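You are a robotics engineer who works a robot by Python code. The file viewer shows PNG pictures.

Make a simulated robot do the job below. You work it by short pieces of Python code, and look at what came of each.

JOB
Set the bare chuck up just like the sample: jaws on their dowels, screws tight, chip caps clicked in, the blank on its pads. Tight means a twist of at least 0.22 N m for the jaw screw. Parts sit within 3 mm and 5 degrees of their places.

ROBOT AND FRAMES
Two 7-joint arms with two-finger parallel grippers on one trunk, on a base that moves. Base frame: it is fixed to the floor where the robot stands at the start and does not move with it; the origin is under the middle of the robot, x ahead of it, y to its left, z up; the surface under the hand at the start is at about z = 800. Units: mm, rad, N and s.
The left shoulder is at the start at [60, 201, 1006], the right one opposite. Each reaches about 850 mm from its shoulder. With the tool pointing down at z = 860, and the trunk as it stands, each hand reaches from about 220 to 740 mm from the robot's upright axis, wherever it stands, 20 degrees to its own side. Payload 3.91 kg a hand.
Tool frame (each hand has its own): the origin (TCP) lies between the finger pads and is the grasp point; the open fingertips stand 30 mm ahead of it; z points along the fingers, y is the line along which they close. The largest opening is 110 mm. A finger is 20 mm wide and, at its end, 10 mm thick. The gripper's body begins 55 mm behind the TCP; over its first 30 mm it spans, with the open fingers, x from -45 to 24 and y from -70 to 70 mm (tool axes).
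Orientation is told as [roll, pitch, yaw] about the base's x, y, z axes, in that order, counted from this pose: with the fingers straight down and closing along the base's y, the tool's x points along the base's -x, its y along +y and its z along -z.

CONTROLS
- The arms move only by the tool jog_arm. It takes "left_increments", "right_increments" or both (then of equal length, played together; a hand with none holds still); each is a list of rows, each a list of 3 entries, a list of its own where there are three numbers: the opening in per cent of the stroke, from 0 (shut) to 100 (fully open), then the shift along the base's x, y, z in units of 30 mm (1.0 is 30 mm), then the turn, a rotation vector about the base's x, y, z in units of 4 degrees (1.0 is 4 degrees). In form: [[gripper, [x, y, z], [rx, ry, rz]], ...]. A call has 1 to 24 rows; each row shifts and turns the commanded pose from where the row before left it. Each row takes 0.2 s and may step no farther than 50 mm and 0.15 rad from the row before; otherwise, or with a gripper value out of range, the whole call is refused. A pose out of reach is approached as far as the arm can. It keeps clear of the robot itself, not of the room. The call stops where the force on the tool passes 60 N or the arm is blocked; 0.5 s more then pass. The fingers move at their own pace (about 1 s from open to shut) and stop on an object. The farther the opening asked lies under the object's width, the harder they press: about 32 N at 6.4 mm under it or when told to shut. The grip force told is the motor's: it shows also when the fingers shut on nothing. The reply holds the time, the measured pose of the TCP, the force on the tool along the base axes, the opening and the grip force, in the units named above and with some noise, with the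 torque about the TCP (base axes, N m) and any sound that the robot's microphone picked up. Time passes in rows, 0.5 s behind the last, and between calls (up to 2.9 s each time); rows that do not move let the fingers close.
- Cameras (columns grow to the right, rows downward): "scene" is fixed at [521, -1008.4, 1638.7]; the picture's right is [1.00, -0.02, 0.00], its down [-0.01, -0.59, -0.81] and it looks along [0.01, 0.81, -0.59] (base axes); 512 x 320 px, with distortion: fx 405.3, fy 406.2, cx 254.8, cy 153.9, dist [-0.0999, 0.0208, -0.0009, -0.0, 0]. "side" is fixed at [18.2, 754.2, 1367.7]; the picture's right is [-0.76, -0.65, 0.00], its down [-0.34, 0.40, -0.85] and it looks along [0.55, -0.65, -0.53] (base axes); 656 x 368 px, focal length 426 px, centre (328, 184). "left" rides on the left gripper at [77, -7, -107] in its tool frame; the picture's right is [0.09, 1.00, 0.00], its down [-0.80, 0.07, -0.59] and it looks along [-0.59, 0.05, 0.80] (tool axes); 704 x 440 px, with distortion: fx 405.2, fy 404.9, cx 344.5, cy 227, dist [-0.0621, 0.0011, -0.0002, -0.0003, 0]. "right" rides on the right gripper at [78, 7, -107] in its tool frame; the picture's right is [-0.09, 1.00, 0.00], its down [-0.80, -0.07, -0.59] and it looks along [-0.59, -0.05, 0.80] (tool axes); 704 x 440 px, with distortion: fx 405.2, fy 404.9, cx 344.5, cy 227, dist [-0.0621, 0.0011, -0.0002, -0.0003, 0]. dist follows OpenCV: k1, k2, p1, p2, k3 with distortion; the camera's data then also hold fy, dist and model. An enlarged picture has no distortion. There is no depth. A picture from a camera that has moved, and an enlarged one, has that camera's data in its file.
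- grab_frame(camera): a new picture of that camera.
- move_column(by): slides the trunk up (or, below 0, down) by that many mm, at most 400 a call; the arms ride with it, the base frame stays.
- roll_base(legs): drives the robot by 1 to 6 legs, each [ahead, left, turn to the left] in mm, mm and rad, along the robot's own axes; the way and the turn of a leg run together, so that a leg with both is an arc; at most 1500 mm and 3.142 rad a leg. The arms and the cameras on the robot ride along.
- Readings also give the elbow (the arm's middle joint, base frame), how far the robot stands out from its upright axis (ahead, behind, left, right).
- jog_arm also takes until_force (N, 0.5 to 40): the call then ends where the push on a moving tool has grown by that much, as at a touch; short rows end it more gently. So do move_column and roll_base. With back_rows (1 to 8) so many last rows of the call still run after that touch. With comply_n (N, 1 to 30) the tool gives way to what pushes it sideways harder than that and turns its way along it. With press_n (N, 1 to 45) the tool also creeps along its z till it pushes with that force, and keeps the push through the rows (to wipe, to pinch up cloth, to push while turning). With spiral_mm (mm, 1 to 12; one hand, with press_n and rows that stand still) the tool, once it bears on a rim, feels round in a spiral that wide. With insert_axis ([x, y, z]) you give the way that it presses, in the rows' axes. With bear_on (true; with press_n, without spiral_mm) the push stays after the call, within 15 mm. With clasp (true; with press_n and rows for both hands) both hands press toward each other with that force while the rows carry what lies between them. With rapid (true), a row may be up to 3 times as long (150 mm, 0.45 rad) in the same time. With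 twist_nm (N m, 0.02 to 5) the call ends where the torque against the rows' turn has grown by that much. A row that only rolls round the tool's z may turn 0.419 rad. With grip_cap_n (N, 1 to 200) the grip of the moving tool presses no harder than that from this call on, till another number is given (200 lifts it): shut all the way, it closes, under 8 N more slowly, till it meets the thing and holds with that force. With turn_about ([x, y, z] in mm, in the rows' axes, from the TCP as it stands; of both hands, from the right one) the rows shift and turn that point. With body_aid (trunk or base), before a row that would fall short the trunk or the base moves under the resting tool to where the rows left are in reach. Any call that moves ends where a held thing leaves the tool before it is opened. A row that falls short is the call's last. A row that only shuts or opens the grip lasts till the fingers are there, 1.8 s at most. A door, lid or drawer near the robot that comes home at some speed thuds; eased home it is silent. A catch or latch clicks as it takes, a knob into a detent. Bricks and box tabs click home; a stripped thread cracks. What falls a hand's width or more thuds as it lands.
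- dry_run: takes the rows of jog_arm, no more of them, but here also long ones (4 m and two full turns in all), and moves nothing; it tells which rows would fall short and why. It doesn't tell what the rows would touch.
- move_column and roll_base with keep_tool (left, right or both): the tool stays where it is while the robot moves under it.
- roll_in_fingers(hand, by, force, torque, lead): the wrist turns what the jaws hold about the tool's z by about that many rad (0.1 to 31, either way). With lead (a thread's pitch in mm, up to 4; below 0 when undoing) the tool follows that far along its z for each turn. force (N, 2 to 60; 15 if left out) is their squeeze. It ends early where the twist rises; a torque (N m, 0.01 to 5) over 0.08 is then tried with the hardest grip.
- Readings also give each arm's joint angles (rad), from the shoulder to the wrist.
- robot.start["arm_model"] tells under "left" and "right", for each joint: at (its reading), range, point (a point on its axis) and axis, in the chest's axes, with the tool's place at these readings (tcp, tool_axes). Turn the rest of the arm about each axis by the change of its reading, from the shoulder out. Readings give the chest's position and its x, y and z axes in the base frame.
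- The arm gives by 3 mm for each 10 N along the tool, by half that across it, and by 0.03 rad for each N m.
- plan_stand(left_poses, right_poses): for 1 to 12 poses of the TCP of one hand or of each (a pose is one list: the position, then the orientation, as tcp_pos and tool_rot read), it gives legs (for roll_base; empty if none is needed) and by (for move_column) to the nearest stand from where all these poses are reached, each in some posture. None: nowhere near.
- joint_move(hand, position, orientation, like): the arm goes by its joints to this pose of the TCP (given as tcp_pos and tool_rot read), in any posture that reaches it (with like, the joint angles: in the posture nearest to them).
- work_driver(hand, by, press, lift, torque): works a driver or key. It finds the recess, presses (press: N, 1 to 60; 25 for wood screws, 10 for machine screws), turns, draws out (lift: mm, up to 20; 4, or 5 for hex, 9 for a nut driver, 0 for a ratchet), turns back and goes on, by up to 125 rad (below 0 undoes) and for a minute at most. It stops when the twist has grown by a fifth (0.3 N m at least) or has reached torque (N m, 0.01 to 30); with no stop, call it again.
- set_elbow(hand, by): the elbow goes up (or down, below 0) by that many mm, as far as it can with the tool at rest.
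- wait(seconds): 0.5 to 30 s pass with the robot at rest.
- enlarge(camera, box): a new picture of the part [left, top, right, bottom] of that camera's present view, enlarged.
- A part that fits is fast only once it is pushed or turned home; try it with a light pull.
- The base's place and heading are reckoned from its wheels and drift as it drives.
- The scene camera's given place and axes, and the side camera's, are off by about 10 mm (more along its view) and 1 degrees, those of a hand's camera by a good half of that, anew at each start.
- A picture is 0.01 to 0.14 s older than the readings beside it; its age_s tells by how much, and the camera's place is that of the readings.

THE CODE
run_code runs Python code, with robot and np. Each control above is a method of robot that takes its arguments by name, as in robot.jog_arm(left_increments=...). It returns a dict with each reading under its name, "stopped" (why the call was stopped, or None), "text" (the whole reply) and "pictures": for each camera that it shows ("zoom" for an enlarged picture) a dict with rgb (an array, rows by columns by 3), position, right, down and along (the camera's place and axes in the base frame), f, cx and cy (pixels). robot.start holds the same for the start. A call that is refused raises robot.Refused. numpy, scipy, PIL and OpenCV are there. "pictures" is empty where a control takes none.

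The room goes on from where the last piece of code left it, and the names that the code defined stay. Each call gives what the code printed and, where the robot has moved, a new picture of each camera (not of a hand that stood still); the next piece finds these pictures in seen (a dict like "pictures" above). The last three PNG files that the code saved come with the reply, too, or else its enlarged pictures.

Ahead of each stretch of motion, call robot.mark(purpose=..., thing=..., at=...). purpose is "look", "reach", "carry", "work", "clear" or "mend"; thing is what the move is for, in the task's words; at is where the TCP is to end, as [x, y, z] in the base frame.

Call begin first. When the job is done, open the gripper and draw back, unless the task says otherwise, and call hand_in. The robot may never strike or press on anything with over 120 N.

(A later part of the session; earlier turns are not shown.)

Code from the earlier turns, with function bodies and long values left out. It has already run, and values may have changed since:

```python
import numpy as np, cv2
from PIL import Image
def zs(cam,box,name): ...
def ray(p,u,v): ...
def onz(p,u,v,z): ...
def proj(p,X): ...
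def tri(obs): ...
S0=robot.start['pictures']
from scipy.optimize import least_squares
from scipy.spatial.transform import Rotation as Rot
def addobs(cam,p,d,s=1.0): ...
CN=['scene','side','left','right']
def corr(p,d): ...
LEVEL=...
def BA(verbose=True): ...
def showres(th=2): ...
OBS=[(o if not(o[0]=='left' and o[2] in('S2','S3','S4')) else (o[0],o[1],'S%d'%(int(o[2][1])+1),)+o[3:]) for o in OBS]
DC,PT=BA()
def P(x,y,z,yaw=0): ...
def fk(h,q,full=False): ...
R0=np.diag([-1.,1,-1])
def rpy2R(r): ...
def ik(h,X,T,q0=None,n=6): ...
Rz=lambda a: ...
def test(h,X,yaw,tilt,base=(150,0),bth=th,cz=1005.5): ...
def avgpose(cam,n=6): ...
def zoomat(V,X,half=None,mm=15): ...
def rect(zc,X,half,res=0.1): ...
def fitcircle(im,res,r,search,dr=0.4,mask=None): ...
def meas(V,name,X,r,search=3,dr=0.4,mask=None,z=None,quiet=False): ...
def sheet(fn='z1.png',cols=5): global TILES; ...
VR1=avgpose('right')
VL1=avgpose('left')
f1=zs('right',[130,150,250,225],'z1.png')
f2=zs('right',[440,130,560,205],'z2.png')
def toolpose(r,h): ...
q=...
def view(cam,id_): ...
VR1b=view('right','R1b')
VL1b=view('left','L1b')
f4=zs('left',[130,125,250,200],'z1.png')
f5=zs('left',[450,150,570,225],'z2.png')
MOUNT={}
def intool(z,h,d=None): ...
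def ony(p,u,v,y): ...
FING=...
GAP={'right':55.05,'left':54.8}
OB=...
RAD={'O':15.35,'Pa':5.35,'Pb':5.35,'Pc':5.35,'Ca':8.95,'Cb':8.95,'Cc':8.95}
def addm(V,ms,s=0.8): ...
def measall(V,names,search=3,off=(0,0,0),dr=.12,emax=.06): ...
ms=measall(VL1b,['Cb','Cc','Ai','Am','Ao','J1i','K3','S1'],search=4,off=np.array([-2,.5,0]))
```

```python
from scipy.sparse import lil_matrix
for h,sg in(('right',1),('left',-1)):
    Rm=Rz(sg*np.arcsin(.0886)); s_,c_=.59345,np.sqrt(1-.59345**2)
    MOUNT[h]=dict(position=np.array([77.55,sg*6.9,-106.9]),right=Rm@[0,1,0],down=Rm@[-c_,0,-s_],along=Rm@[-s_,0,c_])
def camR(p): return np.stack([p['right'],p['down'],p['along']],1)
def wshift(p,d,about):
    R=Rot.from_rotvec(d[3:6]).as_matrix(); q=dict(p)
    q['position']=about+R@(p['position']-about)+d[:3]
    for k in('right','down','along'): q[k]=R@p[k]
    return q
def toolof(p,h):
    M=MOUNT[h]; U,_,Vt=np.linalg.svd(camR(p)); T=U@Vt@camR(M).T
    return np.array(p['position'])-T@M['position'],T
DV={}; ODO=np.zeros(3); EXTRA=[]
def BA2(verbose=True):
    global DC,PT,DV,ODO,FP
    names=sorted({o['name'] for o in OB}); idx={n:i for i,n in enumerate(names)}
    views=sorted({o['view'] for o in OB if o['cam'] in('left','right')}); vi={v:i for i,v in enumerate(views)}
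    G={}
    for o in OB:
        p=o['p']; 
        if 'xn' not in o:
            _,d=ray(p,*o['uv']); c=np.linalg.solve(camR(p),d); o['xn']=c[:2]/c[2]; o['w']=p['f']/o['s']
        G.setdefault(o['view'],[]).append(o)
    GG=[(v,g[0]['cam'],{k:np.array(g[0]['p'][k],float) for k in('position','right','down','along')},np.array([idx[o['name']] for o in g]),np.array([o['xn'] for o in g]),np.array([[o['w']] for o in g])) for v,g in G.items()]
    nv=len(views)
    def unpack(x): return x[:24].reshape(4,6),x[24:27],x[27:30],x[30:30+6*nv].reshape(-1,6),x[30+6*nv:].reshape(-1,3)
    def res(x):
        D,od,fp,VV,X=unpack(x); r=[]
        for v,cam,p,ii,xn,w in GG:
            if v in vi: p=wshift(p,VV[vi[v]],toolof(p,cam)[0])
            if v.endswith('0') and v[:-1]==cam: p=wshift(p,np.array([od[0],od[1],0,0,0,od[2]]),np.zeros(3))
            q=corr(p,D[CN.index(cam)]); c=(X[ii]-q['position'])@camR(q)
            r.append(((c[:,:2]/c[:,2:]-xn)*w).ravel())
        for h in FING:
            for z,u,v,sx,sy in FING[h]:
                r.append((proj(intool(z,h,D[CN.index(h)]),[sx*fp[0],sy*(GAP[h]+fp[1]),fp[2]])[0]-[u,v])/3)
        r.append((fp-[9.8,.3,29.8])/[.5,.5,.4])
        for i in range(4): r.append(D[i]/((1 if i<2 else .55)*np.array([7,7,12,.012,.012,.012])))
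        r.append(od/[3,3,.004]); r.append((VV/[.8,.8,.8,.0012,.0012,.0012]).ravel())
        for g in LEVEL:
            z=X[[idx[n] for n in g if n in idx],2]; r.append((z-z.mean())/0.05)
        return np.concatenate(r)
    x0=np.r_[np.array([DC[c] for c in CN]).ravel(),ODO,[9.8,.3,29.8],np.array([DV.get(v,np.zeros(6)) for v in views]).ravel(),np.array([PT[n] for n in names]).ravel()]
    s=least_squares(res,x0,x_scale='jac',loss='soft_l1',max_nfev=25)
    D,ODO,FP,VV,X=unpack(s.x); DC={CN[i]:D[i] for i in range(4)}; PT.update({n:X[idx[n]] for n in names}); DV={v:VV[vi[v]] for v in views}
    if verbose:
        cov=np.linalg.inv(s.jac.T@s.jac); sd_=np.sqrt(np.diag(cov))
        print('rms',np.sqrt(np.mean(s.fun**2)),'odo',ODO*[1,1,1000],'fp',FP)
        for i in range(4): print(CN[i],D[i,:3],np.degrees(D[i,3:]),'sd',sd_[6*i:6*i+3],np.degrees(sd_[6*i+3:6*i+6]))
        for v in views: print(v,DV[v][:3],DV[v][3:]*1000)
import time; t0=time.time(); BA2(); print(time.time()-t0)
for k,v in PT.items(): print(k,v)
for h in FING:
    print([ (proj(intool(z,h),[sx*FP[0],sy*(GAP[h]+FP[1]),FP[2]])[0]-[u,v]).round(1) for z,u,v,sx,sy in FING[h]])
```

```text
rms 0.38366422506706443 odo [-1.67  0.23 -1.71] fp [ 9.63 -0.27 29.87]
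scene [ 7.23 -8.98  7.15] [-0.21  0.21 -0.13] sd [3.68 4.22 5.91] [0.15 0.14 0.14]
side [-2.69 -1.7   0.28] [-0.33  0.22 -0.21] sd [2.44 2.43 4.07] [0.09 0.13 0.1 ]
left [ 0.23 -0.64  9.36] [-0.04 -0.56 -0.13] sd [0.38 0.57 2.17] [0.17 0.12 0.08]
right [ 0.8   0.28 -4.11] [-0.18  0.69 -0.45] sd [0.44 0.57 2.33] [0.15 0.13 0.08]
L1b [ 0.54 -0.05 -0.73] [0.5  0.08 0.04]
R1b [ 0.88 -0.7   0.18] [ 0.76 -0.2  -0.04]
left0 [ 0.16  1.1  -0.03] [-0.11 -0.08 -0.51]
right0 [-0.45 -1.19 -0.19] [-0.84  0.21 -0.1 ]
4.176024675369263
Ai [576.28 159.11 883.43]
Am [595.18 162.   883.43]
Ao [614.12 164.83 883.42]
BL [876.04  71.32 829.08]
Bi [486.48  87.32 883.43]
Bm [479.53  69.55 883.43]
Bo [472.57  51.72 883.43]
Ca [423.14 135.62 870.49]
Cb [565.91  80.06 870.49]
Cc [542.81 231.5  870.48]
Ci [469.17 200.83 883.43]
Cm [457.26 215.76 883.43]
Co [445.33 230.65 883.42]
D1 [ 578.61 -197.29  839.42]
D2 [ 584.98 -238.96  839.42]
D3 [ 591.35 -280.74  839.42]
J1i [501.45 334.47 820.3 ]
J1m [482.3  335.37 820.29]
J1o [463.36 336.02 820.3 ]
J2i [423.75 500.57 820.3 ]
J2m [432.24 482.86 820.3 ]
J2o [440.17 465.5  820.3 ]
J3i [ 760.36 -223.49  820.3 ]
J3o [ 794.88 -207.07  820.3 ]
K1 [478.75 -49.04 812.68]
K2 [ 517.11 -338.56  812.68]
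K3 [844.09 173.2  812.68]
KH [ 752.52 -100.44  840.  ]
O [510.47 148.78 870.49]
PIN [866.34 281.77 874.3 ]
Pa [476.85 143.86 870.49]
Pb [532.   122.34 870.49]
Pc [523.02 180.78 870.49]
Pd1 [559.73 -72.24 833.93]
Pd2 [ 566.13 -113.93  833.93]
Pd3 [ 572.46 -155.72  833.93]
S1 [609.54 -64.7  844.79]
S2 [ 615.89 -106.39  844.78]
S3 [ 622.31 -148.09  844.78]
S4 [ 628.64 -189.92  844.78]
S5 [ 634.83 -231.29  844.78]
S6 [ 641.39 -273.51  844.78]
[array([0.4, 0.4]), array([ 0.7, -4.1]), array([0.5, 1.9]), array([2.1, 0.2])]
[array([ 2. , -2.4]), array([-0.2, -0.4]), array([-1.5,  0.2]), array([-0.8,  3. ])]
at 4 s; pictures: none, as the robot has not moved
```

```python
from scipy.spatial.transform import Slerp
sc=corr(S0['scene'],DC['scene']); sd=corr(S0['side'],DC['side'])
print('sample pin top',tri([(sc,285.7,72.5),(sd,128.5,206.5)]), 'sign',tri([(sc,308.5,44),(sd,19,167)]),tri([(sc,323,61),(sd,118,131)]))
def TR(yaw_deg,tilt_deg=0): return Rz(np.radians(yaw_deg))@Rot.from_euler('y',-np.radians(tilt_deg)).as_matrix()@R0
LAST=q
CUR={h:[*toolpose(LAST,h),100.] for h in('left','right')}
def plan(h,wps,T=None,g=None,vmax=38,acc=11,rad=30,rot=(0,1),gat=(0,1),wmax=.13,start=None):
    X0,T0,g0=CUR[h] if start is None else start
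    P_=[np.array(X0,float)]+[np.array(w,float) for w in wps]; pts=[P_[0]]
    for i in range(1,len(P_)-1):
        a_,b_,c_=P_[i-1:i+2]; la,lc=np.linalg.norm(b_-a_),np.linalg.norm(c_-b_)
        r_=rad[i-1] if np.ndim(rad) else rad
        ra=min(r_,la*(.95 if i==1 else .5)); rc_=min(r_,lc*(.95 if i==len(P_)-2 else .5))
        p0=b_+(a_-b_)/la*ra; p2=b_+(c_-b_)/lc*rc_
        for t in np.linspace(0,1,12): pts.append((1-t)**2*p0+2*t*(1-t)*b_+t*t*p2)
    pts.append(P_[-1]); pts=np.array(pts); s=np.r_[0,np.cumsum(np.linalg.norm(np.diff(pts,axis=0),axis=1))]; L=s[-1]
    T=T0 if T is None else T
    rv=Rot.from_matrix(T@T0.T).as_rotvec() if not isinstance(T,tuple) else np.array(T[0],float)
    ang=np.linalg.norm(rv)
    for n in range(1,200):
        k=np.arange(n); v=np.minimum(np.minimum(k+.6,n-1-k+.6)*acc,vmax)
        if v.sum()<L: continue
        f=np.r_[0,np.cumsum(v)/v.sum()]; fr=np.clip((f-rot[0])/(rot[1]-rot[0]),0,1)
        if np.diff(fr).max()*ang<=wmax: break
    Xs=np.stack([np.interp(f*L,s,pts[:,i]) for i in range(3)],1)
    g=g0 if g is None else g
    rows=[]
    for i in range(n):
        gi=g if f[i+1]>gat[0] else g0
        rows.append([float(gi),((Xs[i+1]-Xs[i])/30).tolist(),(np.degrees(rv*(fr[i+1]-fr[i]))/4).tolist()])
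    return rows
def still(h,n=1,g=None): return [[float(CUR[h][2] if g is None else g),[0,0,0],[0,0,0]] for i in range(n)]
def brief(r,hs):
    for h in hs:
        print(h,r[h+'_tcp_pos'],r[h+'_tool_rot'],'F',r.get(h+'_mean force',r[h+'_contact_force']),'M',r[h+'_ft_torque'],'w',r[h+'_gripper_width'],r[h+'_finger_force'],'| cmd',CUR[h][0])
    ex=[l for l in r['text'].split('\n') if not l.startswith(('left_','right_','trunk tr','robot x','stands','chest'))]
    print('  ',' ; '.join(ex),'| stopped:',r['stopped'],'| chest z',r['chest position'][2])
def run(left=None,right=None,**kw):
    global LAST
    R_={h:list(v) for h,v in(('left',left),('right',right)) if v is not None}
    n=max(len(v) for v in R_.values())
    for h,v in R_.items(): v+= [[v[-1][0],[0,0,0],[0,0,0]]]*(n-len(v))
    assert n<=24,n
    r=robot.jog_arm(**{h+'_increments':v for h,v in R_.items()},**kw); LAST=r
    for h,v in R_.items():
        X,T,g=CUR[h]
        for row in v: X=X+30*np.array(row[1]); T=Rot.from_rotvec(np.radians(4*np.array(row[2],float))).as_matrix()@T; g=row[0]
        CUR[h]=[X,T,g]
        if r['stopped'] or 'press_n' in kw: CUR[h][0]=toolpose(r,h)[0]
    brief(r,R_); return r
def pc(mm): return mm/110*100
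yawJ=lambda j:np.degrees(np.arctan2(*(PT[j+'i']-PT[j+'o'])[1::-1]))
print([yawJ(j) for j in('J1','J2','J3','A','B','C')])
hR=np.r_[PT['D1'][:2],897]; hL=np.r_[PT['J2m'][:2],885]
rR=plan('right',[hR+[0,0,60],hR],TR(8.6),pc(30),rad=60)
rL=plan('left',[hL+[0,0,120],hL],TR(yawJ('J2')-180),pc(50),rad=90)
print(len(rR),len(rL))
n=max(len(rR),len(rL)); pad=lambda v:v+[[v[-1][0],[0,0,0],[0,0,0]]]*(n-len(v))
print(robot.dry_run(left_increments=pad(rL),right_increments=pad(rR))['text'])
```

```text
sample pin top (array([682.01, 512.56, 936.17]), [1.0, 1.0]) sign (array([ 784.21,  619.07, 1020.12]), [3.4, 3.4]) (array([ 815.19,  442.27, 1016.16]), [1.6, 1.6])
[np.float64(-2.330002093895374), np.float64(115.09174323684432), np.float64(-154.5704438810867), np.float64(-171.41015164232812), np.float64(68.6586048686062), np.float64(-51.35851131011445)]
12 14
every row is in reach
at 4 s; pictures: scene, side
```

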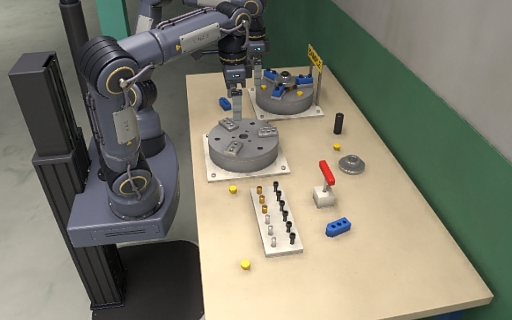

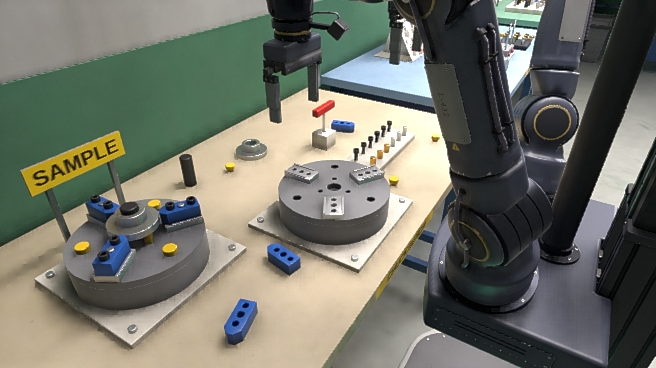

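```python
robot.mark(purpose='reach',thing='first dowel (right hand) and a jaw (left hand)',at=hR.round().tolist())
r=run(left=rL,right=rR)
```

```text
left [432.6, 481.8, 883.5] [0.0, -0.004, -1.131] F [0.7, 0.4, 1.0] M [0.02, 0.01, 0.0] w 49.5 0.1 | cmd [432.24 482.86 885.  ]
right [577.8, -197.1, 897.7] [-0.001, -0.001, 0.15] F [-0.6, 0.0, -0.2] M [-0.02, 0.02, 0.0] w 30.2 0.1 | cmd [ 578.61 -197.29  897.  ]
   time_s: 8.1 ; left joints allow a turn about the tool's z of: [1.571, -5.76] ; right joints allow a turn about the tool's z of: [4.189, -3.491] | stopped: None | chest z 1006.0
at 8 s; pictures: scene, right, left, side
```

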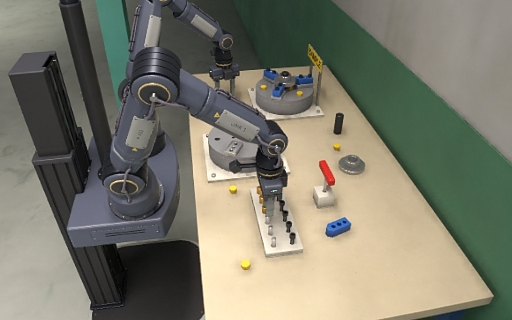

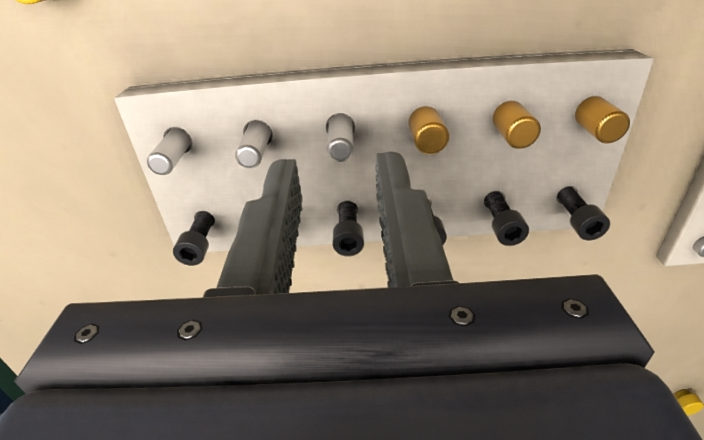

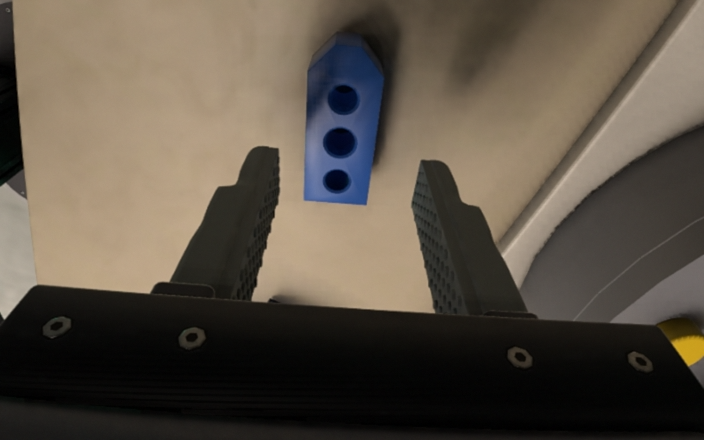

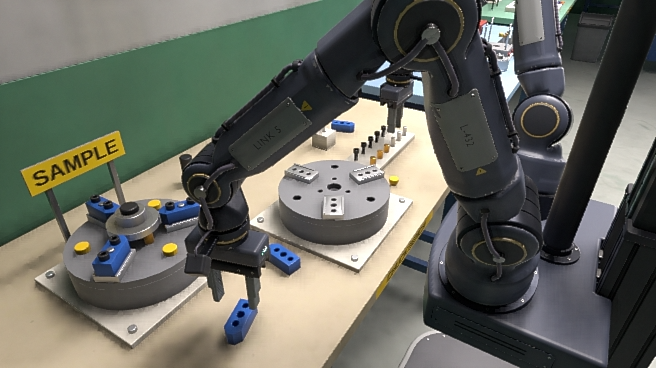

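```python
VR2=view('right','R2'); VL2=view('left','L2')
ms=measall(VR2,['D1','D2','D3','Pd1','Pd2','Pd3','S1','S2','S4','S6'],search=3,emax=.07); addm(VR2,ms)
ms=measall(VL2,['J2i','J2m','J2o'],search=3,dr=.3); addm(VL2,ms)
sheet('z1.png')
f6=zs('right',[255,140,425,246],'z2.png'); f7=zs('left',[250,125,450,250],'z3.png')
```

```text
D1 [ 578.85 -194.19  839.42] d [0.24 3.09] r 5.72 e 0.043
D2 [ 585.63 -236.3   839.42] d [0.64 2.66] r 6.04 e 0.006
D3 [ 592.1  -278.37  839.42] d [0.75 2.36] r 6.05 e 0.001
Pd1 [559.75 -68.75 833.93] d [0.02 3.49] r 7.99 e 0.007
Pd2 [ 566.49 -110.73  833.93] d [0.36 3.2 ] r 7.66 e 0.040
Pd3 [ 572.91 -152.22  833.93] d [0.45 3.5 ] r 8.01 e 0.045
S1 [607.35 -63.82 844.79] d [-2.19  0.88] r 8.11 e 0.033
S2 [ 613.5  -104.96  844.78] d [-2.4   1.44] r 8.08 e 0.029
S4 [ 629.69 -186.59  844.78] d [1.05 3.33] r 8.19 e 0.013
S6 [ 642.9  -271.09  844.78] d [1.51 2.43] r 8.09 e 0.025
J2i [422.89 497.17 820.3 ] d [-0.85 -3.41] r 5.35 e 0.011
J2m [431.07 479.59 820.3 ] d [-1.18 -3.27] r 5.94 e 0.032
J2o [439.89 462.27 820.3 ] d [-0.27 -3.23] r 5.15 e 0.014
at 8 s; pictures: z1.png, z2.png, z3.png
```

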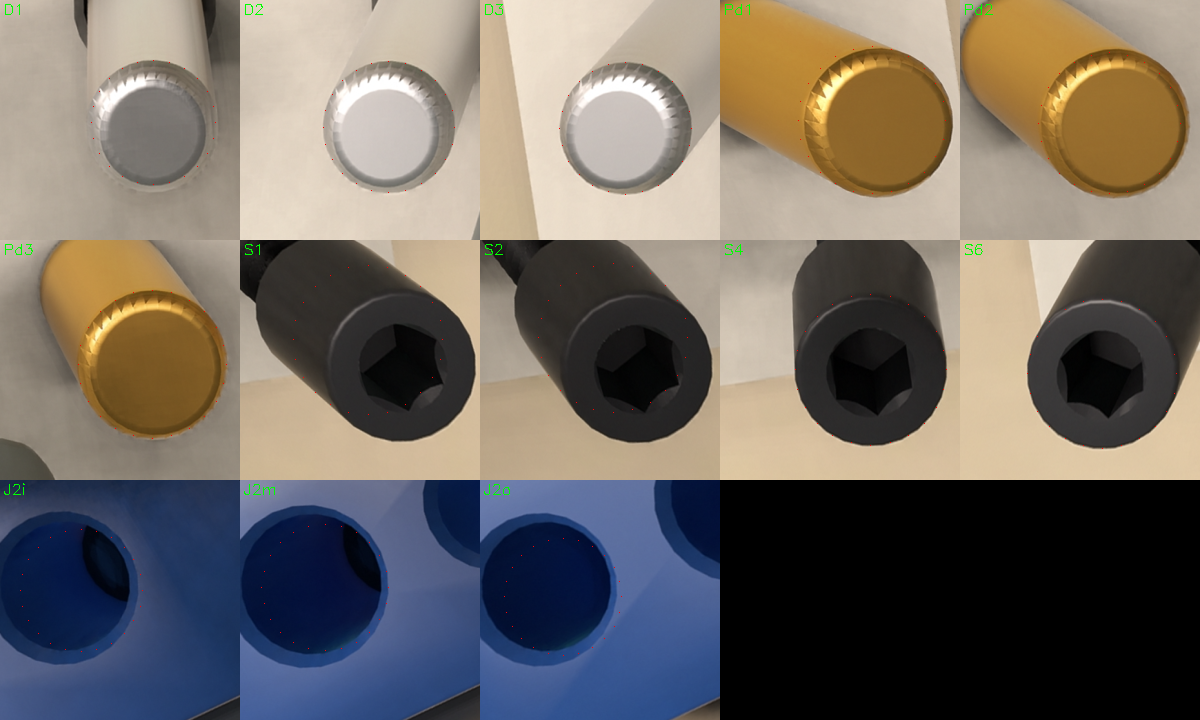

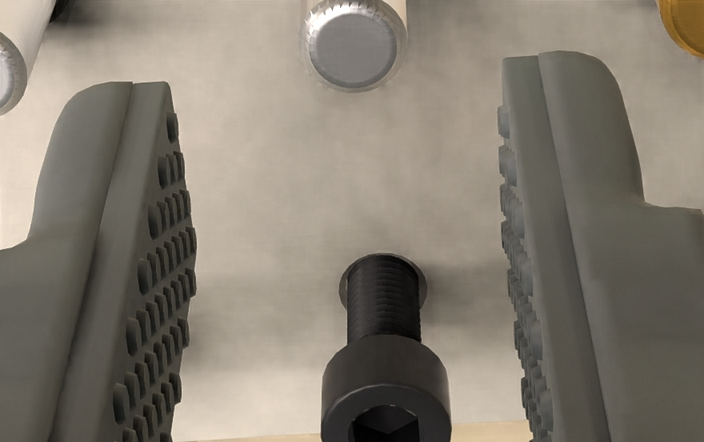

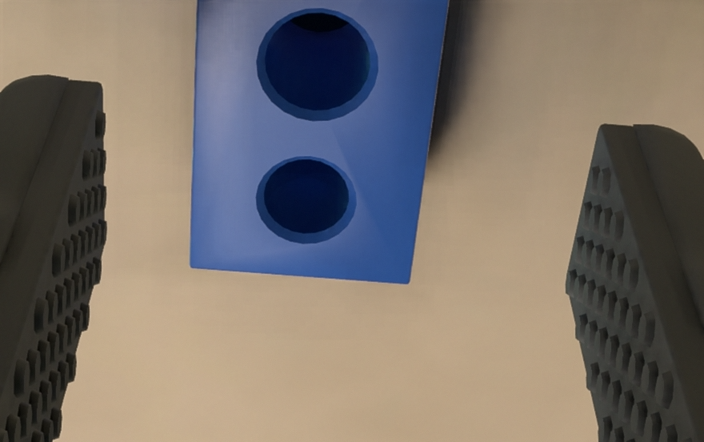

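```python
OB=[o for o in OB if o['view'] not in('R2','L2')]
ms=measall(VR2,['D1','D2','D3','Pd1','Pd2','Pd3','S1','S2','S4','S6'],search=2,off=np.array([.6,3.5,0]),emax=.07); addm(VR2,ms,s=2)
ms=measall(VL2,['J2i','J2m','J2o'],search=2,off=np.array([-.8,-5,0]),dr=.2); addm(VL2,ms,s=1.5)
sheet('z1.png')
# (zoom,u,v,kind,sx,sy,halfgap)
FING={'right':[(f2,229,105,0,1,1,55),(f2,195,357,0,-1,1,55),(f1,392,102,0,1,-1,55),(f1,468,338,0,-1,-1,55),(f6,168,81,0,1,-1,15),(f6,503,57,0,1,1,15),
               (f1,338,104,1,1,-1,55),(f2,281,101,1,1,1,55),(f6,132,83,1,1,-1,15),(f6,539,55,1,1,1,15)],
      'left':[(f5,298,106,0,1,1,55),(f5,210,357,0,-1,1,55),(f4,379,102,0,1,-1,55),(f4,419,372,0,-1,-1,55),(f7,103,82,0,1,-1,25),(f7,598,125,0,1,1,25),(f7,565,290,0,-1,1,25),
              (f4,322,98,1,1,-1,55),(f5,355,108,1,1,1,55),(f7,67,79,1,1,-1,25),(f7,633,125,1,1,1,25)]}
FP0=np.array([9.8,.8,29.8,10,4.5,30]); FPS=np.array([.4,1,.3,.5,2,.5]); FP=FP0.copy()
def fpt(fp,k,sx,sy,hg): return [sx*fp[3*k],sy*(hg+fp[3*k+1]),fp[3*k+2]]
def BA2(verbose=True):
    global DC,PT,DV,ODO,FP
    names=sorted({o['name'] for o in OB}); idx={n:i for i,n in enumerate(names)}
    views=sorted({o['view'] for o in OB if o['cam'] in('left','right')}); vi={v:i for i,v in enumerate(views)}
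    G={}
    for o in OB:
        p=o['p']; 
        if 'xn' not in o:
            _,d=ray(p,*o['uv']); c=np.linalg.solve(camR(p),d); o['xn']=c[:2]/c[2]; o['w']=p['f']/o['s']
        G.setdefault(o['view'],[]).append(o)
    GG=[]
    for v,g in G.items():
        p={k:np.array(g[0]['p'][k],float) for k in('position','right','down','along')}; cam=g[0]['cam']
        U,_,Vt=np.linalg.svd(camR(p))
        GG.append((v,cam,p['position'],U@Vt,toolof(p,cam)[0] if v in vi else None,np.array([idx[o['name']] for o in g]),np.array([o['xn'] for o in g]),np.array([[o['w']] for o in g])))
    FF={h:(np.array([[(u-z['cx'])/z['f'],(v-z['cy'])/z['f']] for z,u,v,*_ in FING[h]]),np.array([[z['f']/2.5] for z,*_ in FING[h]])) for h in FING}
    nv=len(views); rv=lambda a:cv2.Rodrigues(np.array(a,float))[0]
    def unpack(x): return x[:24].reshape(4,6),x[24:27],x[27:33],x[33:33+6*nv].reshape(-1,6),x[33+6*nv:].reshape(-1,3)
    def res(x):
        D,od,fp,VV,X=unpack(x); r=[]; RD=[rv(d[3:]) for d in D]; Ro=rv([0,0,od[2]])
        for v,cam,o,R,ab,ii,xn,w in GG:
            if v in vi: d=VV[vi[v]]; Q=rv(d[3:]); o=ab+Q@(o-ab)+d[:3]; R=Q@R
            if v==cam+'0': o=Ro@o+[od[0],od[1],0]; R=Ro@R
            k=CN.index(cam); c=(X[ii]-o-R@D[k,:3])@(R@RD[k])
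            r.append(((c[:,:2]/c[:,2:]-xn)*w).ravel())
        for h in FING:
            k=CN.index(h); R=camR(MOUNT[h]); c=(np.array([fpt(fp,*f[3:]) for f in FING[h]])-MOUNT[h]['position']-R@D[k,:3])@(R@RD[k])
            r.append(((c[:,:2]/c[:,2:]-FF[h][0])*FF[h][1]).ravel())
        r.append((fp-FP0)/FPS)
        for i in range(4): r.append(D[i]/((1 if i<2 else .55)*np.array([7,7,12,.012,.012,.012])))
        r.append(od/[3,3,.004]); r.append((VV/[.8,.8,.8,.0015,.0015,.0015]).ravel())
        for g in LEVEL:
            z=X[[idx[n] for n in g if n in idx],2]; r.append((z-z.mean())/0.05)
        return np.concatenate(r)
    x0=np.r_[np.array([DC[c] for c in CN]).ravel(),ODO,FP,np.array([DV.get(v,np.zeros(6)) for v in views]).ravel(),np.array([PT[n] for n in names]).ravel()]
    s=least_squares(res,x0,x_scale='jac',max_nfev=8)
    s=least_squares(res,s.x,x_scale='jac',loss='soft_l1',f_scale=2,max_nfev=12)
    D,ODO,FP,VV,X=unpack(s.x); DC={CN[i]:D[i] for i in range(4)}; PT.update({n:X[idx[n]] for n in names}); DV={v:VV[vi[v]] for v in views}
    if verbose:
        cov=np.linalg.inv(s.jac.T@s.jac); sd_=np.sqrt(np.diag(cov))
        print('rms',np.sqrt(np.mean(s.fun**2)),'max',np.abs(s.fun).max(),'odo',ODO*[1,1,1000],'fp',FP)
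        for i in range(4): print(CN[i],D[i,:3],np.degrees(D[i,3:]),'sd',sd_[6*i:6*i+3],np.degrees(sd_[6*i+3:6*i+6]))
        for v in views: print(v,DV[v][:3],DV[v][3:]*1000)
BA2()
for k in ['O','Am','D1','S1','Pd1','K1','J2m','J1m']: print(k,PT[k])
for h in FING: print([ (proj(intool(z,h),fpt(FP,*f))[0]-[u,v]).round(1).tolist() for z,u,v,*f in FING[h]])
```

```text
D1 [ 578.8  -194.26  839.42] d [-0.41 -0.47] r 5.70 e 0.037
D2 [ 585.63 -236.34  839.42] d [ 0.05 -0.88] r 6.04 e 0.018
D3 [ 592.1  -278.42  839.42] d [ 0.15 -1.18] r 6.05 e 0.006
Pd1 [560.02 -68.12 833.93] d [-0.32  0.62] r 8.04 e 0.021
Pd2 [ 566.45 -110.21  833.93] d [-0.28  0.22] r 8.03 e 0.048
Pd3 [ 572.87 -152.24  833.93] d [-0.19 -0.02] r 8.00 e 0.047
S1 [610.22 -60.27 844.79] d [0.08 0.93] r 8.08 e 0.024
S2 [ 616.73 -102.36  844.78] d [0.24 0.53] r 8.09 e 0.036
S4 [ 629.62 -186.6   844.78] d [ 0.39 -0.17] r 8.19 e 0.033
S6 [ 642.86 -271.11  844.78] d [ 0.87 -1.09] r 8.09 e 0.027
J2i [422.5  495.75 820.3 ] d [-0.44  0.17] r 5.63 e 0.014
J2m [430.76 478.25 820.3 ] d [-0.69  0.39] r 6.54 e 0.020
J2o [438.98 460.74 820.3 ] d [-0.39  0.24] r 5.62 e 0.021
rms 0.38966197760142324 max 2.6749221584898173 odo [-1.24  0.52 -1.1 ] fp [ 9.82  0.58 29.88  9.94  4.09 29.82]
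scene [  6.02 -11.76  15.15] [-0.15  0.13 -0.18] sd [2.87 3.3  3.55] [0.14 0.12 0.13]
side [ 1.08 -5.2   2.94] [-0.34  0.15 -0.25] sd [1.81 1.61 1.96] [0.08 0.11 0.09]
left [ 0.02 -0.14  6.33] [ 0.04 -0.48 -0.18] sd [0.3  0.41 0.5 ] [0.14 0.1  0.06]
right [ 0.44  0.49 -6.29] [-0.19  0.85 -0.49] sd [0.31 0.4  0.54] [0.13 0.1  0.05]
L1b [-0.09  0.12 -0.42] [0.44 0.3  0.34]
L2 [-0.03 -0.1   0.08] [-0.03  0.   -0.01]
R1b [0.55 0.2  0.18] [ 1.35 -0.43  0.36]
R2 [-0.32 -0.26  0.13] [ 0.17  0.19 -0.47]
left0 [-0.03  0.65  0.19] [-0.26 -0.18 -0.56]
right0 [-0.15 -0.69 -0.28] [-0.97  0.15 -0.13]
O [507.93 148.86 875.41]
Am [592.07 162.17 888.26]
D1 [ 576.13 -194.53  844.39]
S1 [606.61 -62.92 849.95]
Pd1 [557.31 -70.52 839.03]
K1 [476.85 -47.67 818.02]
J2m [429.34 480.64 825.67]
J1m [479.52 334.16 825.67]
[[0.3, 0.5], [-0.2, -2.7], [-1.8, 0.2], [0.0, 0.3], [1.8, 0.2], [-2.7, 1.2], [1.5, 0.7], [1.4, -0.3], [0.6, -0.0], [-1.1, -0.2]]
[[0.5, -0.6], [-1.8, 1.2], [0.4, 0.4], [0.3, 3.3], [-1.4, 0.4], [3.5, -1.2], [1.3, -6.7], [-0.9, -1.7], [-2.1, 0.7], [-0.4, -0.3], [2.6, 0.8]]
at 8 s; pictures: z1.png
```

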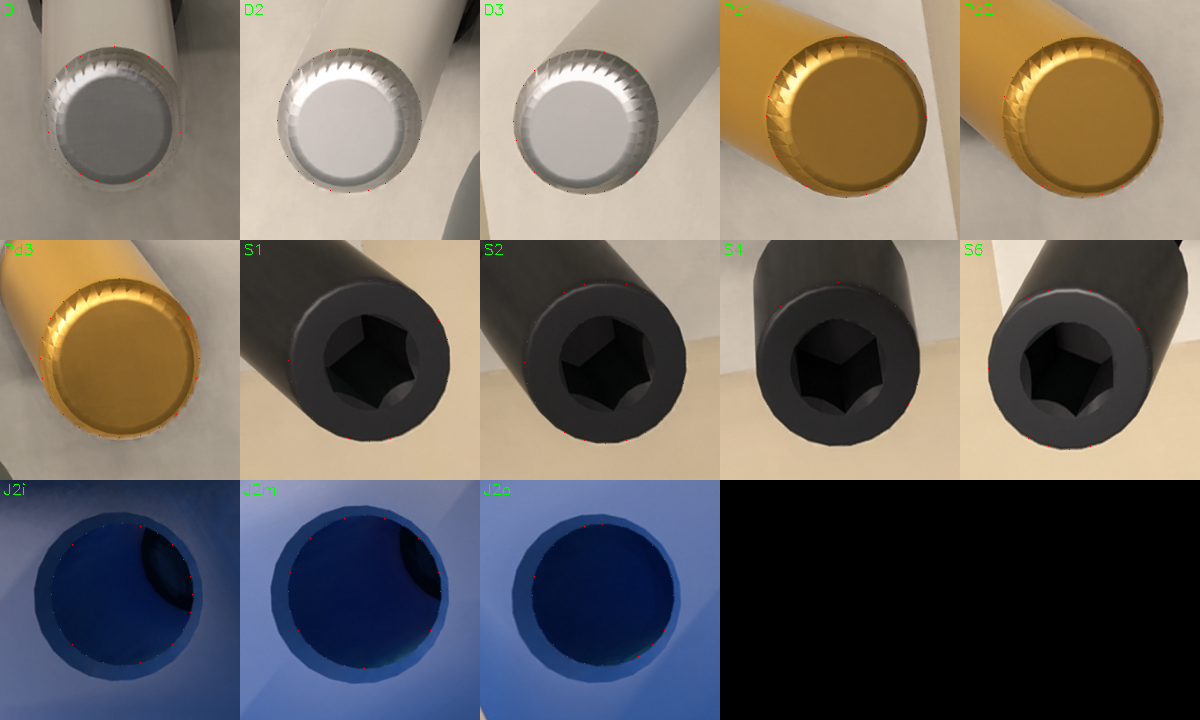

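```python
def truecam(V,z=None):
    p=dict(V if z is None else z); d=DV.get(V['id'],np.zeros(6))
    return corr(wshift(p,d,toolof(V,V['cam'])[0]),DC[V['cam']])
def truetool(V):
    X,T=toolof(V,V['cam']); d=DV.get(V['id'],np.zeros(6)); return X+d[:3],Rot.from_rotvec(d[3:]).as_matrix()@T
print('tray corners',tri([(truecam(VR2),116,97),(truecam(VR1b),119.5,95)]),tri([(truecam(VR2),653,59),(truecam(VR1b),355,73.5)]))
print('tool',truetool(VR2)[0],CUR['right'][0],truetool(VL2)[0],CUR['left'][0])
def sync(V):
    h=V['cam']; X,T=truetool(V); print('sync',h,X-CUR[h][0],Rot.from_matrix(T@CUR[h][1].T).as_rotvec()*1000); CUR[h][0]=X
sync(VR2); sync(VL2)
gp=np.r_[PT['D1'][:2],PT['D1'][2]+1.2-14+30]
robot.mark(purpose='reach',thing='first dowel',at=gp.round().tolist())
r=run(right=plan('right',[gp+[0,0,18],gp],vmax=16,acc=8,rad=10)+still('right',1,0))
```

```text
tray corners (array([ 565.44, -300.52,  825.16]), [0.0, 0.0]) (array([529.5 , -48.96, 816.49]), [0.3, 0.3])
tool [ 577.43 -195.37  897.83] [ 578.61 -197.29  897.  ] [432.38 482.12 885.65] [432.24 482.86 885.  ]
sync right [-1.18  1.92  0.83] [-0.75 -1.15 -0.28]
sync left [ 0.13 -0.74  0.65] [-3.57 -3.36  0.17]
right [575.5, -194.7, 861.9] [-0.001, 0.001, 0.15] F [0.1, 0.1, -0.4] M [-0.01, -0.03, 0.02] w 10.4 32.5 | cmd [ 576.13 -194.53  861.59]
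   time_s: 10.2 ; right joints allow a turn about the tool's z of: [4.189, -3.665] | stopped: None | chest z 1006.0
at 10 s; pictures: scene, right, side
```

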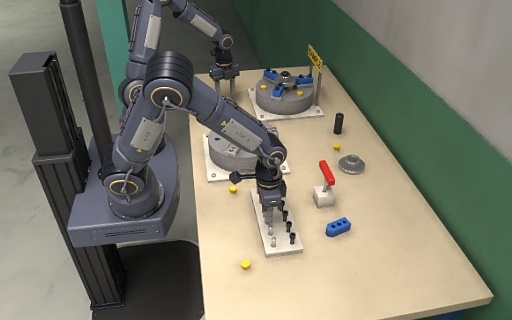

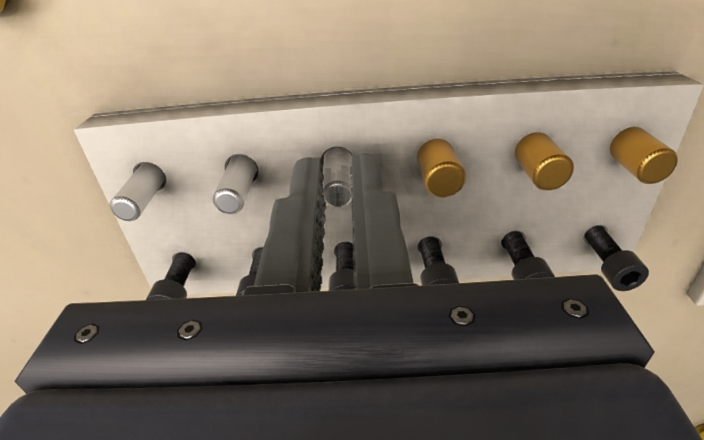

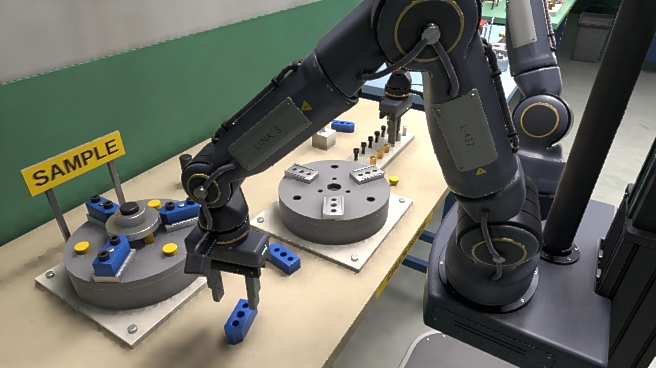

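```python
NV=[3]
def locate(h,names,wide=4,add=True,s=2,emax=.07,show=True,sy=True):
    V=view(h,h[0].upper()+str(NV[0])); NV[0]+=1
    X,T=toolof(V,h); off=X-CUR[h][0]      # start from the dead-reckoned place
    ms=[]
    for i,k in enumerate(names):
        m=meas(V,k,PT[k]+off,RAD[k],search=(wide if not ms else 1.2),dr=.12,quiet=True)
        if m['e']<emax and abs(m['r']-RAD[k])<.25:
            if not ms: off=off+m['C']-(PT[k]+off)
            ms.append(m)
        else: print('  bad',k,round(m['r'],2),round(m['e'],3))
    def f(d):
        r=[d/[1,1,1,.0012,.0012,.0012]]
        for m in ms: r.append((proj(corr(wshift(m['z'],d,X),DC[h]),PT[m['name']])[0]-m['uv'])/s)
        return np.concatenate(r)
    o=least_squares(f,np.zeros(6),x_scale=[1,1,1,.001,.001,.001],loss='soft_l1',f_scale=2); DV[V['id']]=o.x
    print(V['id'],'dv',o.x[:3],o.x[3:]*1000,'res px',{m['name']:round(float(np.hypot(*e))*s,1) for m,e in zip(ms,o.fun[6:].reshape(-1,2))})
    if add: addm(V,ms,s)
    if show: sheet('z1.png')
    if sy: sync(V)
    V['ms']=ms
    return V
V=locate('right',['D2','D3','Pd1','Pd2','Pd3','S1'])
zz=zs('right',[285,135,400,225],'z2.png')
print(truetool(V)[0],PT['D1'])
```

```text
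R3 dv [-1.48  0.46  0.29] [-0.83  0.    0.98] res px {'D2': 1.1, 'D3': 0.8, 'Pd1': 0.9, 'Pd2': 0.5, 'Pd3': 0.4, 'S1': 0.3}
sync right [0.37 0.24 0.44] [-0.95 -0.57 -0.47]
[ 576.5  -194.29  862.03] [ 576.13 -194.53  844.39]
at 10 s; pictures: z1.png, z2.png
```

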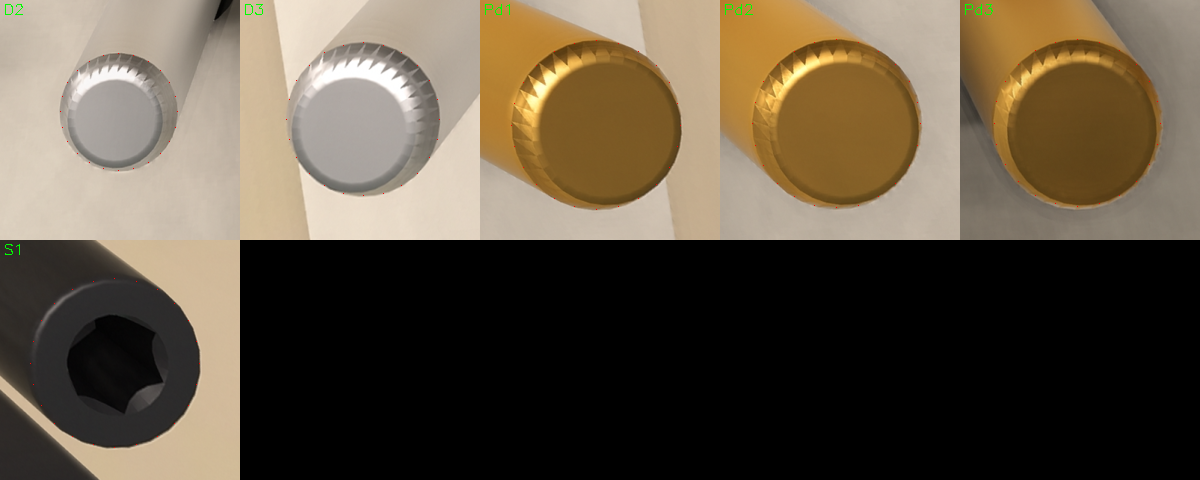

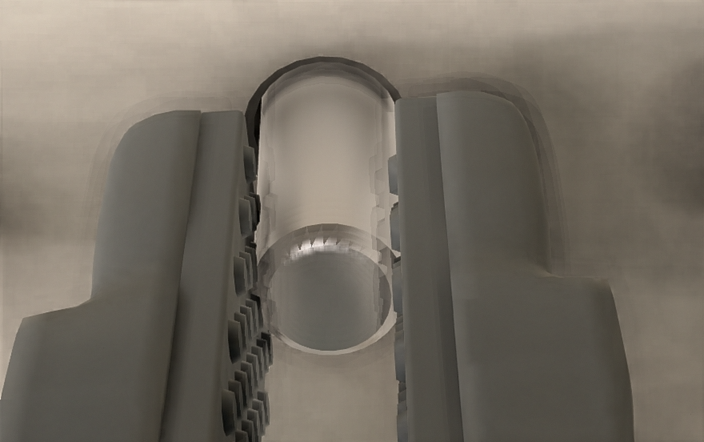

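```python
X=CUR['right'][0]; h1=np.r_[PT['Cm'][:2],960]
rows=plan('right',[X+[0,0,110],h1+[0,0,20],h1],rad=[75,19])
print(len(rows),robot.dry_run(right_increments=rows)['text'])
robot.mark(purpose='carry',thing='first dowel',at=np.r_[PT['Cm'][:2],933].round().tolist())
r=run(right=rows)
```

```text
17 every row is in reach
right [453.7, 216.1, 958.5] [-0.001, 0.001, 0.15] F [-0.5, 0.8, -1.4] M [0.04, 0.02, 0.0] w 10.4 31.8 | cmd [454.91 215.32 960.  ]
   time_s: 14.1 ; right joints allow a turn about the tool's z of: [2.793, -4.538] | stopped: None | chest z 1005.6
at 14 s; pictures: scene, right, side
```

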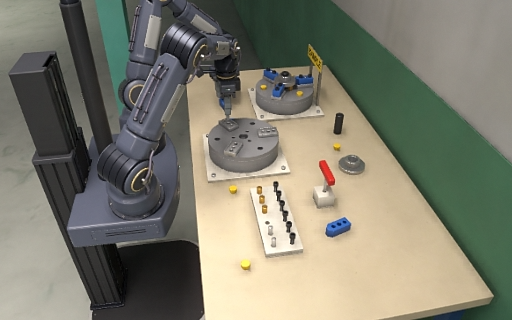

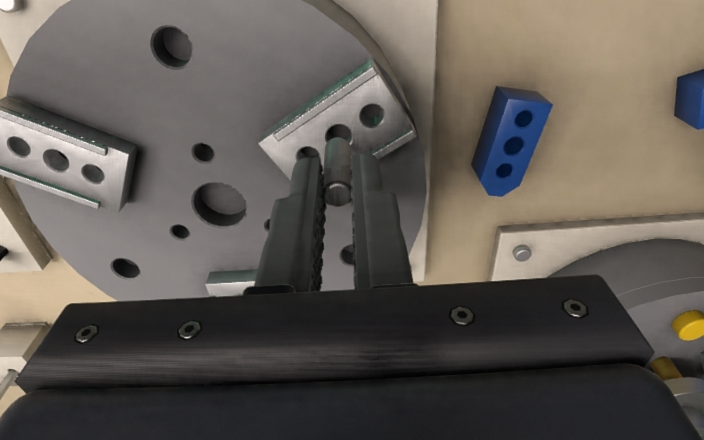

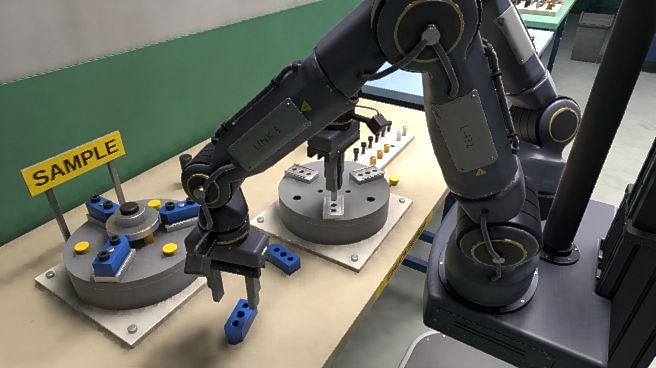

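```python
RAD['O']=15.5
V=locate('right',['Co','Ca','Pa','Pb','O','Cb','Bi','Bm','Bo','J1i','J1m','J1o'],sy=False)
BA2(); sync(V)
def overlay(V,box,circles,fn='z2.png',pts=[]):
    z=dict(robot.enlarge(camera=V['cam'],box=box)['pictures']['zoom'])
    for k in('position','right','down','along'): z[k]=V[k]
    zc=truecam(V,z); im=z['rgb'].copy()
    for C,r_,col in circles:
        A=np.linspace(0,2*np.pi,48,endpoint=False)
        for u,v in proj(zc,np.array(C)+r_*np.stack([np.cos(A),np.sin(A),0*A],1)): cv2.circle(im,(int(round(u)),int(round(v))),1,col,-1)
    for X_ in pts:
        u,v=proj(zc,X_)[0]; cv2.drawMarker(im,(int(round(u)),int(round(v))),(255,255,0),0,8,1)
    Image.fromarray(im).save(fn); return zc
X,T=truetool(V); print(X,PT['Cm'])
zc=overlay(V,[270,115,420,210],[(X+T@[0,0,17.6],6,(255,0,0)),(X+T@[0,0,55],6,(255,0,0)),(PT['Cm'],6.96,(0,255,0))])
s2=zs('side',[310,180,360,222],'z3.png')
```

```text
R4 dv [ 0.33 -1.66  0.59] [ 1.05  0.28 -0.14] res px {'Co': 0.3, 'Ca': 1.7, 'Pa': 0.4, 'Pb': 0.6, 'O': 2.7, 'Cb': 0.8, 'Bi': 1.2, 'Bm': 1.0, 'Bo': 0.4, 'J1i': 0.2, 'J1m': 1.4, 'J1o': 1.3}
rms 0.3943470723752231 max 2.6448800618589043 odo [-1.18  0.64 -1.06] fp [ 9.83  0.6  29.89  9.96  4.1  29.8 ]
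scene [  6.48 -11.85  13.91] [-0.17  0.12 -0.18] sd [2.86 3.19 3.33] [0.13 0.12 0.13]
side [ 1.09 -4.82  2.57] [-0.33  0.14 -0.26] sd [1.76 1.51 1.88] [0.08 0.1  0.09]
left [ 0.04 -0.15  6.28] [ 0.03 -0.49 -0.19] sd [0.28 0.39 0.5 ] [0.13 0.09 0.05]
right [ 0.4   0.51 -6.38] [-0.19  0.86 -0.51] sd [0.25 0.34 0.53] [0.1  0.08 0.05]
L1b [ 0.04  0.43 -0.48] [0.49 0.26 0.53]
L2 [-0.03  0.28 -0.09] [ 0.05  0.   -0.01]
R1b [0.73 0.24 0.23] [ 1.33 -0.46  0.34]
R2 [-0.03 -0.35 -0.07] [ 0.26  0.13 -0.55]
R3 [-1.18  0.38  0.04] [-0.73  0.03  0.97]
R4 [ 0.4  -1.27  0.35] [ 0.42  0.08 -0.39]
left0 [-0.    0.81  0.08] [-0.39 -0.2  -0.48]
right0 [-0.18 -0.84 -0.2 ] [-1.06  0.13 -0.26]
sync right [-0.82  0.03 -0.17] [-0.95  0.28 -0.61]
[454.09 215.34 959.83] [455.01 215.62 888.01]
at 14 s; pictures: z1.png, z2.png, z3.png
```

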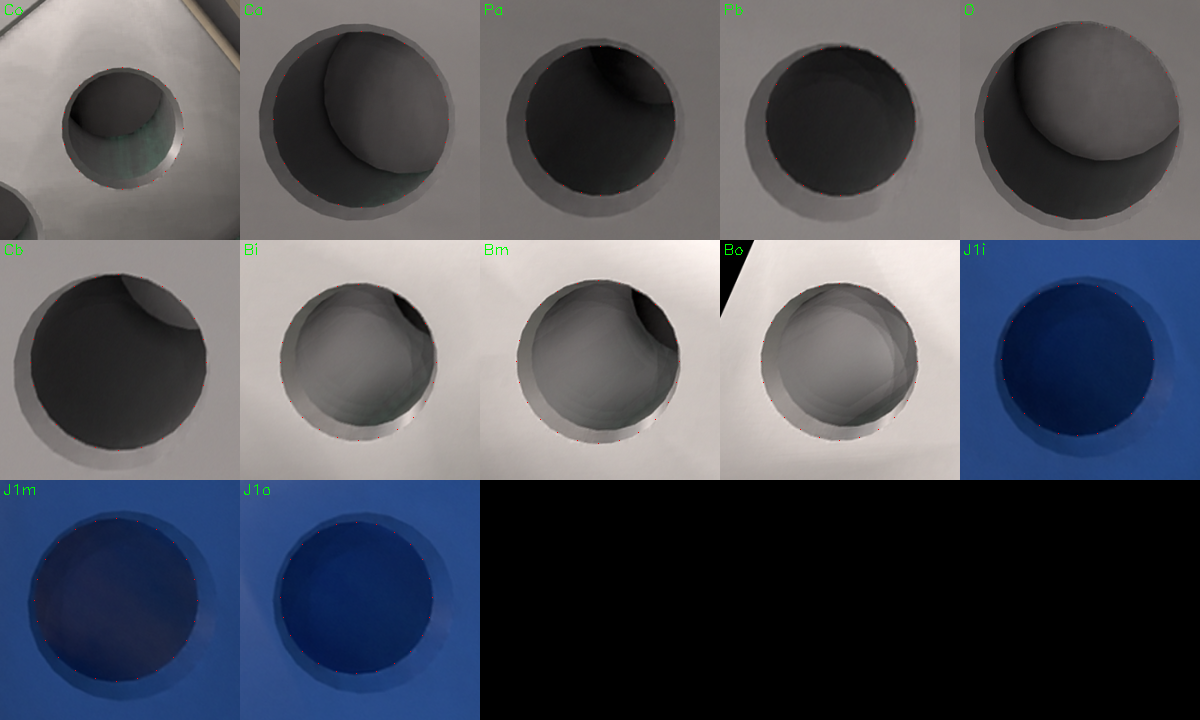

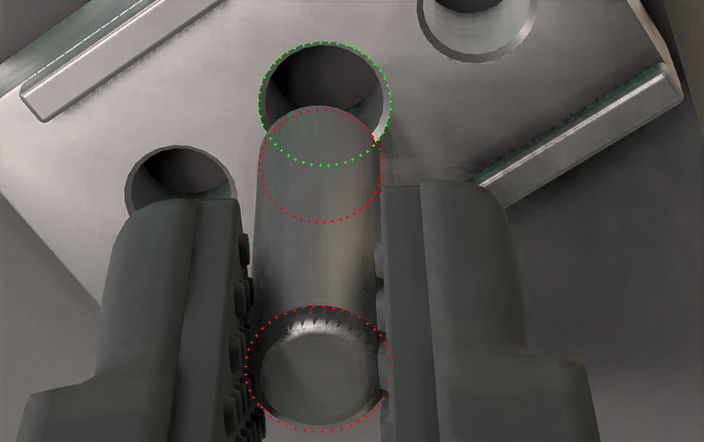

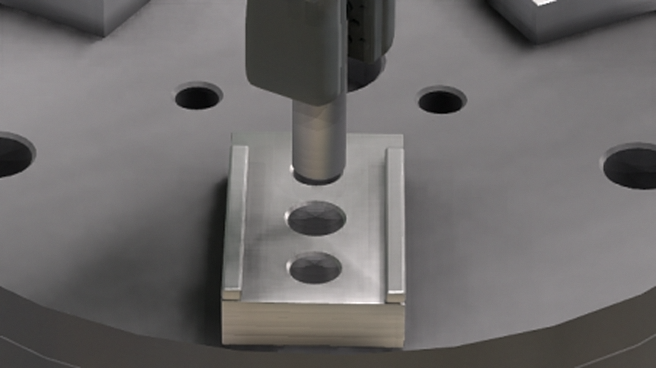

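```python
def insert(h,xy,z_entry,z_end,force=8,step=5,**kw):
    X=CUR[h][0]; g=CUR[h][2]; rows=[]
    p=np.r_[xy,z_entry]; n=max(1,int(np.ceil(np.linalg.norm(p-X)/step)))
    for i in range(n):
        a0,a1=1-(1-i/n)**2,1-(1-(i+1)/n)**2
        rows.append([g,[*((p-X)[:2]*(a1-a0)/30),(p-X)[2]/n/30],[0,0,0]])
    m=int(np.ceil((z_entry-z_end)/3.5))
    rows+=[[g,[0,0,-(z_entry-z_end)/m/30],[0,0,0]]]*m
    return run(**{h:rows},until_force=force,**kw)
robot.mark(purpose='carry',thing='first dowel',at=np.r_[PT['Cm'][:2],932].round().tolist())
r=insert('right',PT['Cm'][:2]+[.3,.1],947,930)
```

```text
right [455.5, 215.0, 933.5] [0.008, 0.011, 0.15] F [-3.2, 1.3, 0.4] M [0.07, 0.13, 0.01] w 10.4 32.1 | cmd [455.5 215.  933.5]
   time_s: 16.4 ; right joints allow a turn about the tool's z of: [2.793, -4.538] ; stopped in row 8 (right hand): the force on the tool changed by as much as was asked; the commanded pose now lies on the row's line, as far along as the tool got | stopped: stopped in row 8 (right hand): the force on the tool changed by as much as was asked; the commanded pose now lies on the row's line, as far along as the tool got | chest z 1005.6
at 16 s; pictures: scene, right, side
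```

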